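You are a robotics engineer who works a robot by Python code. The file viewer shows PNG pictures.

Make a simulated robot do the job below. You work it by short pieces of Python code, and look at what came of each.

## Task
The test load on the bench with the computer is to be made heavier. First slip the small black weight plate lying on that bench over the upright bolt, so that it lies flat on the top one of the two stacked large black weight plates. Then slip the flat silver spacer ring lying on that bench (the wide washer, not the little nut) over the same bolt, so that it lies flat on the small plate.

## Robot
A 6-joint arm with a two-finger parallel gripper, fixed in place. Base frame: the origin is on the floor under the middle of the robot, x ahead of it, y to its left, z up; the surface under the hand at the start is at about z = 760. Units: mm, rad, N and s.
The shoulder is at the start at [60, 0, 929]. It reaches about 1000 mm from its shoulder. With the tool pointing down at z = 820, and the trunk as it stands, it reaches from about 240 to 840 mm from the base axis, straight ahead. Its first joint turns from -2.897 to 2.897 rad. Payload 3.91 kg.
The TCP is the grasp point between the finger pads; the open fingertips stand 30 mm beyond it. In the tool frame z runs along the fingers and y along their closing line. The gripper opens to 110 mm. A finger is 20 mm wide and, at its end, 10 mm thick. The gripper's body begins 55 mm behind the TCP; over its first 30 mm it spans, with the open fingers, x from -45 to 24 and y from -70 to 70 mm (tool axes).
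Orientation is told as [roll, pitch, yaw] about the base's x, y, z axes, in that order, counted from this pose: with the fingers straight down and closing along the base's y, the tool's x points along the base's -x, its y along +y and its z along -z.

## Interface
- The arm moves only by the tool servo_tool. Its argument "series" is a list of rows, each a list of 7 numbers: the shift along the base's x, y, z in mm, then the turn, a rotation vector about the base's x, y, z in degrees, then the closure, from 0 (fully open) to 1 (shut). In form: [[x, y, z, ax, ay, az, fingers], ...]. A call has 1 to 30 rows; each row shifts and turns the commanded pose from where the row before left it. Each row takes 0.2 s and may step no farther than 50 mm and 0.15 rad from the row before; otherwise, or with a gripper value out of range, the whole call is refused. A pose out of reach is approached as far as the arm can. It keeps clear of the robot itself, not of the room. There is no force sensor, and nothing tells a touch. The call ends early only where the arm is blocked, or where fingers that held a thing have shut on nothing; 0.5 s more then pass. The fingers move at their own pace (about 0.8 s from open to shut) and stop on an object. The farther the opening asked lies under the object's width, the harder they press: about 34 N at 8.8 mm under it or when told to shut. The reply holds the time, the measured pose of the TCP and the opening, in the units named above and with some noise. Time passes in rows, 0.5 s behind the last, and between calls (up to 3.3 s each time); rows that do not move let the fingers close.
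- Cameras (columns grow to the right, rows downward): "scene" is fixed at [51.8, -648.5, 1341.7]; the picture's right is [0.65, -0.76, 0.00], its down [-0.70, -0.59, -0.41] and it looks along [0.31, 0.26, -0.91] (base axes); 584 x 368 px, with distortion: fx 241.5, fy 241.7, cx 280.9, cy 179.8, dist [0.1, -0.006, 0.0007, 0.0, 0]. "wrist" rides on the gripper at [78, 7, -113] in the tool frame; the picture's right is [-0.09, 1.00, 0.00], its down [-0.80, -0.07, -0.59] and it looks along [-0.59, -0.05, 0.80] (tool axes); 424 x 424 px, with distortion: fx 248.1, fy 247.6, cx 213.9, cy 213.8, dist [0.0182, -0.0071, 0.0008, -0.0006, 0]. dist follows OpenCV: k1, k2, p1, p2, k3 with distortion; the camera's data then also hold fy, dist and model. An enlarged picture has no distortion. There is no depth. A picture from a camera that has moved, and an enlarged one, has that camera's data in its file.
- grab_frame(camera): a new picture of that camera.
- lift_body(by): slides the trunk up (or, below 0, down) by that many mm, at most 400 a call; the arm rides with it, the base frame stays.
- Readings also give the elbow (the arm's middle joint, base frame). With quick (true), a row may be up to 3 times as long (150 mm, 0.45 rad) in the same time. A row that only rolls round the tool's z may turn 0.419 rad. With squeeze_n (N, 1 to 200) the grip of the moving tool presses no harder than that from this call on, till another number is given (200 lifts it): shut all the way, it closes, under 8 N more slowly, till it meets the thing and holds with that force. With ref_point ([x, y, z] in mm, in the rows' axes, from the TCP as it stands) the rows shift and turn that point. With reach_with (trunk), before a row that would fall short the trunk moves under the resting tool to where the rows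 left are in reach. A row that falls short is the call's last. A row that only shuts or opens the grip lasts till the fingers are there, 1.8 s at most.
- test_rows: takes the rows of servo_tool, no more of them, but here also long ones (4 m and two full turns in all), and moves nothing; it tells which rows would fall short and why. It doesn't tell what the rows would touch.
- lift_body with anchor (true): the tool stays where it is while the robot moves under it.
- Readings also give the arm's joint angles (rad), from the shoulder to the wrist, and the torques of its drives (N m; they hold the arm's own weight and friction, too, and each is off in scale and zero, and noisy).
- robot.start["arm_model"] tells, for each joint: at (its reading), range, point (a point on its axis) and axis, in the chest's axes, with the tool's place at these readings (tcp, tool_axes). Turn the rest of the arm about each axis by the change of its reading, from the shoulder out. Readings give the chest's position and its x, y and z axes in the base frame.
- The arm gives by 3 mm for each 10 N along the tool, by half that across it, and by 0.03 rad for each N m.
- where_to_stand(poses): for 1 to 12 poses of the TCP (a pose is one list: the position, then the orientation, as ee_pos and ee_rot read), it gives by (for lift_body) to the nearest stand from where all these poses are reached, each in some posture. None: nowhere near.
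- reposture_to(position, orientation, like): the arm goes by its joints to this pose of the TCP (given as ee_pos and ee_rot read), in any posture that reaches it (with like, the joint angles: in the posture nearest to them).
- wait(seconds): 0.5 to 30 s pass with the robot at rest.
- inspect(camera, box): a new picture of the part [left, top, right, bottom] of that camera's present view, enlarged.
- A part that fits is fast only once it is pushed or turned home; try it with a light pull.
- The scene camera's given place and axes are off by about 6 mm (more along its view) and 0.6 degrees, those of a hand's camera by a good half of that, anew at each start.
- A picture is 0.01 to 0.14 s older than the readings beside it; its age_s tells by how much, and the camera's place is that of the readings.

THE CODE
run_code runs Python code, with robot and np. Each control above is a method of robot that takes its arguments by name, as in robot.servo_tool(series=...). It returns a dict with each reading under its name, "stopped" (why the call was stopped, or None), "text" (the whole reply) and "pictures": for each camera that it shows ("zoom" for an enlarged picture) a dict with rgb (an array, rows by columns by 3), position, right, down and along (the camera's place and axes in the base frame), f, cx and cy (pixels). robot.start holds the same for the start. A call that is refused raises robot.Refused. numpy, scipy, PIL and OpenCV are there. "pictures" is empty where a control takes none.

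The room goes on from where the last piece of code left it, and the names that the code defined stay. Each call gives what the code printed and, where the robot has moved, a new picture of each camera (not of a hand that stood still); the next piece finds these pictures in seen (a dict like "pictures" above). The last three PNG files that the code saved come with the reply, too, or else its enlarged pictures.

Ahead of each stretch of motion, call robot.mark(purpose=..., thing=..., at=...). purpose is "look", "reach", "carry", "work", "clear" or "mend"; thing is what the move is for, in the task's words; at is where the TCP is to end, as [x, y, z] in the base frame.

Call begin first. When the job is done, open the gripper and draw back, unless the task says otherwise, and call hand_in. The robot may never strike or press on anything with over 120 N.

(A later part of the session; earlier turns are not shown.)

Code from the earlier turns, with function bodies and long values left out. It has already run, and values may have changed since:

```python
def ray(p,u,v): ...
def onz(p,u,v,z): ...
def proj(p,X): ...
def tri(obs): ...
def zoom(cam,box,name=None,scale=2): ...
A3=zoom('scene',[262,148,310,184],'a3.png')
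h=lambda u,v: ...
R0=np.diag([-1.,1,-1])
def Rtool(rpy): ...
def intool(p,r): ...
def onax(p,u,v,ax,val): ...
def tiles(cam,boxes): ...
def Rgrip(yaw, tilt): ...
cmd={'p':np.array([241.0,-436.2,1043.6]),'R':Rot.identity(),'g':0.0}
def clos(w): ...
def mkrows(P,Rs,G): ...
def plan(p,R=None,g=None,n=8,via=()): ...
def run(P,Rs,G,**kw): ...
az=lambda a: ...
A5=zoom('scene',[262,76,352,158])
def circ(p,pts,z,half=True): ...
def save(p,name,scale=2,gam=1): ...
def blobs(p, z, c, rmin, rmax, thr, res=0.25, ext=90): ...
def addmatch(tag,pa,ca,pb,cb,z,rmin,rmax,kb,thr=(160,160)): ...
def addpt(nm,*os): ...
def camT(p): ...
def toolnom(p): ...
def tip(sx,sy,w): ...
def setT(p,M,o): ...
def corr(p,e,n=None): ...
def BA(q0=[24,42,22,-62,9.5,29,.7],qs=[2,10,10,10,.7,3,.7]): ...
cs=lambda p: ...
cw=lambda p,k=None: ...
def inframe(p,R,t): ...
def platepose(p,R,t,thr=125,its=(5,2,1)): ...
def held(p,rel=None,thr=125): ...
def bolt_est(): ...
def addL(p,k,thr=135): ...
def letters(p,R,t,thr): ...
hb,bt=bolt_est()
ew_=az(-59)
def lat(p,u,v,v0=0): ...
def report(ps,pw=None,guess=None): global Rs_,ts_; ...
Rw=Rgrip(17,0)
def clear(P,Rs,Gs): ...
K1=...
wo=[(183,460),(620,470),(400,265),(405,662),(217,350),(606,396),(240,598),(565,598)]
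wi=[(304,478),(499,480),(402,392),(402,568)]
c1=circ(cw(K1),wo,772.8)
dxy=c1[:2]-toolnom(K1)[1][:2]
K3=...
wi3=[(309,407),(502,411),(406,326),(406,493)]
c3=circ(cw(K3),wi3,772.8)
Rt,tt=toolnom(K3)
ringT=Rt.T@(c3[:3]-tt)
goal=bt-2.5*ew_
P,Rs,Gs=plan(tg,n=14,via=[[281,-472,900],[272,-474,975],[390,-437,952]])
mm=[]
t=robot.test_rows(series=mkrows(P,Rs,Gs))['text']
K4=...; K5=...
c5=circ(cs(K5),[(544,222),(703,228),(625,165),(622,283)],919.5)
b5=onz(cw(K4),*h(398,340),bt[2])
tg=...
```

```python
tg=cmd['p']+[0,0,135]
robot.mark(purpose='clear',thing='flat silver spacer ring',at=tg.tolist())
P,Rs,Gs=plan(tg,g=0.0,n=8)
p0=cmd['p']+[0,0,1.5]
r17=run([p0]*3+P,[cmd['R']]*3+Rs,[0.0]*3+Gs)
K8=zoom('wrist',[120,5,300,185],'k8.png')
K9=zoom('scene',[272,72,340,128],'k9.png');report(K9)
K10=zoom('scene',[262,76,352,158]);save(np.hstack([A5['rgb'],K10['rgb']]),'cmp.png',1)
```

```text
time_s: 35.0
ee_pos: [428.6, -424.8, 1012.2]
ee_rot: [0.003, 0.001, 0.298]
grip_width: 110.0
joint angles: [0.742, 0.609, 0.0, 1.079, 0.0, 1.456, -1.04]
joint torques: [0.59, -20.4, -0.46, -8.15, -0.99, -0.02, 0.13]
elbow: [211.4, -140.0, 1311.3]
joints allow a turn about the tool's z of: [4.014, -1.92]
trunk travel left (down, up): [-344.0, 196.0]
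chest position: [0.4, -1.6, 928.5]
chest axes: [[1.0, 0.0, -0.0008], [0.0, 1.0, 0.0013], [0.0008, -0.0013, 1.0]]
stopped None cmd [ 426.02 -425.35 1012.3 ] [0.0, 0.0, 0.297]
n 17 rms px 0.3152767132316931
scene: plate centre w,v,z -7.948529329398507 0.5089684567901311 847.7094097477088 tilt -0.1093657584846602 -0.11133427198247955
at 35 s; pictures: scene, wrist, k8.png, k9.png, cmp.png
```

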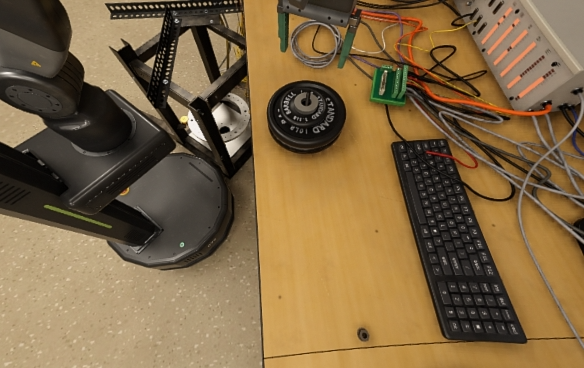

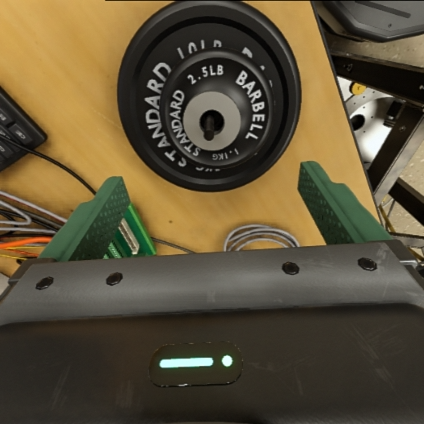

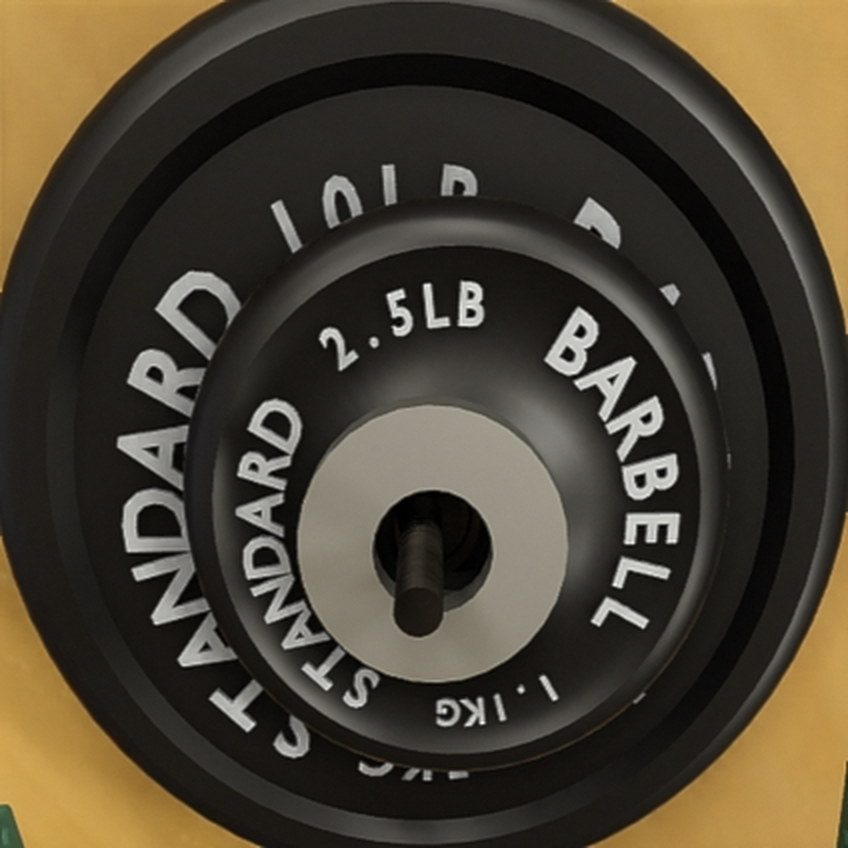

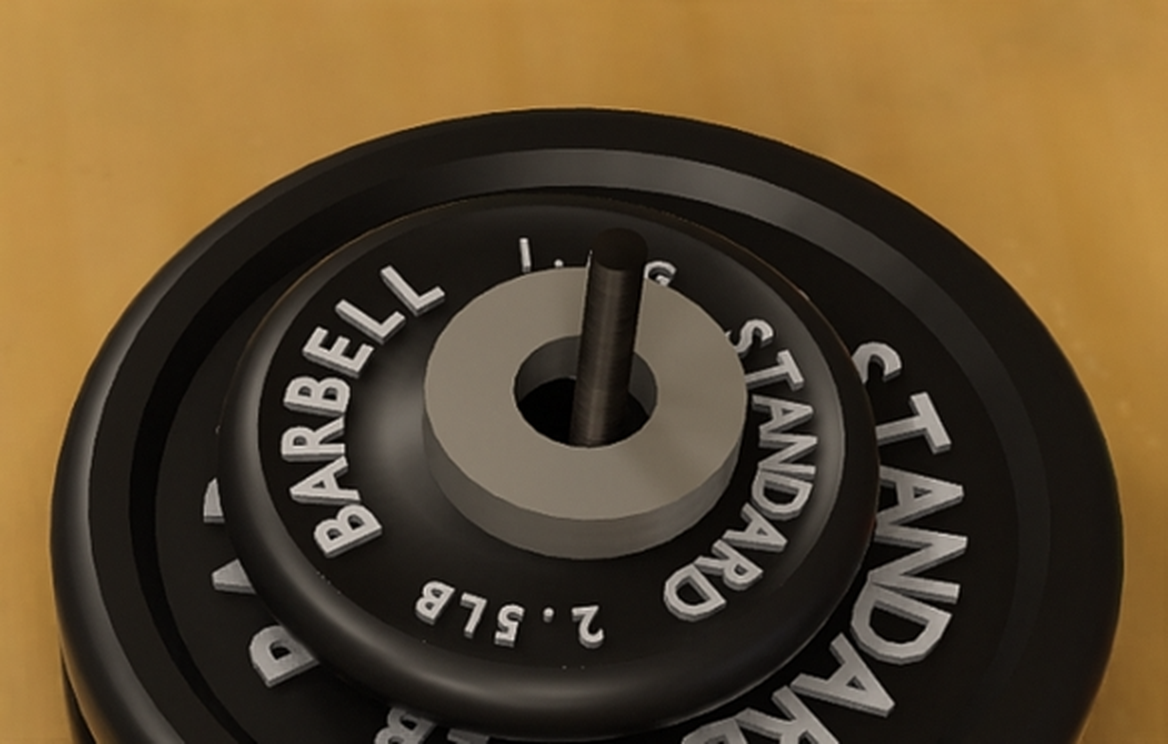

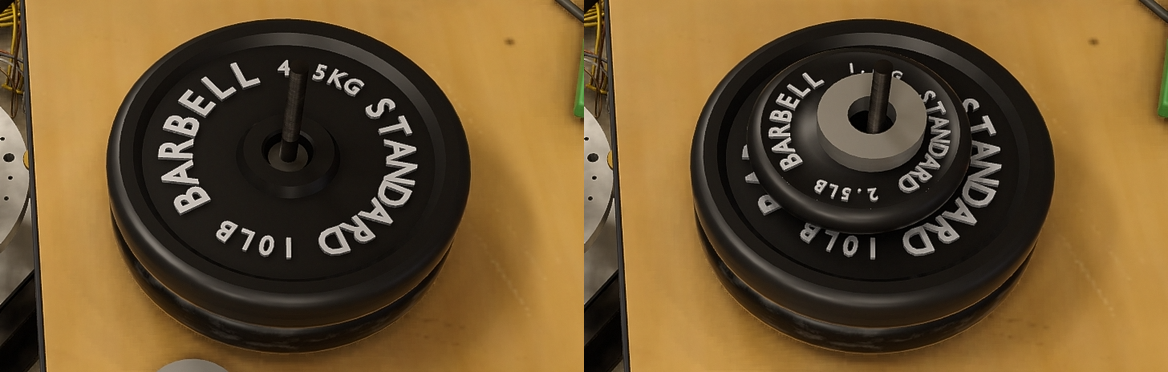

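Request:
hand_in()

```text
Handed in.
```

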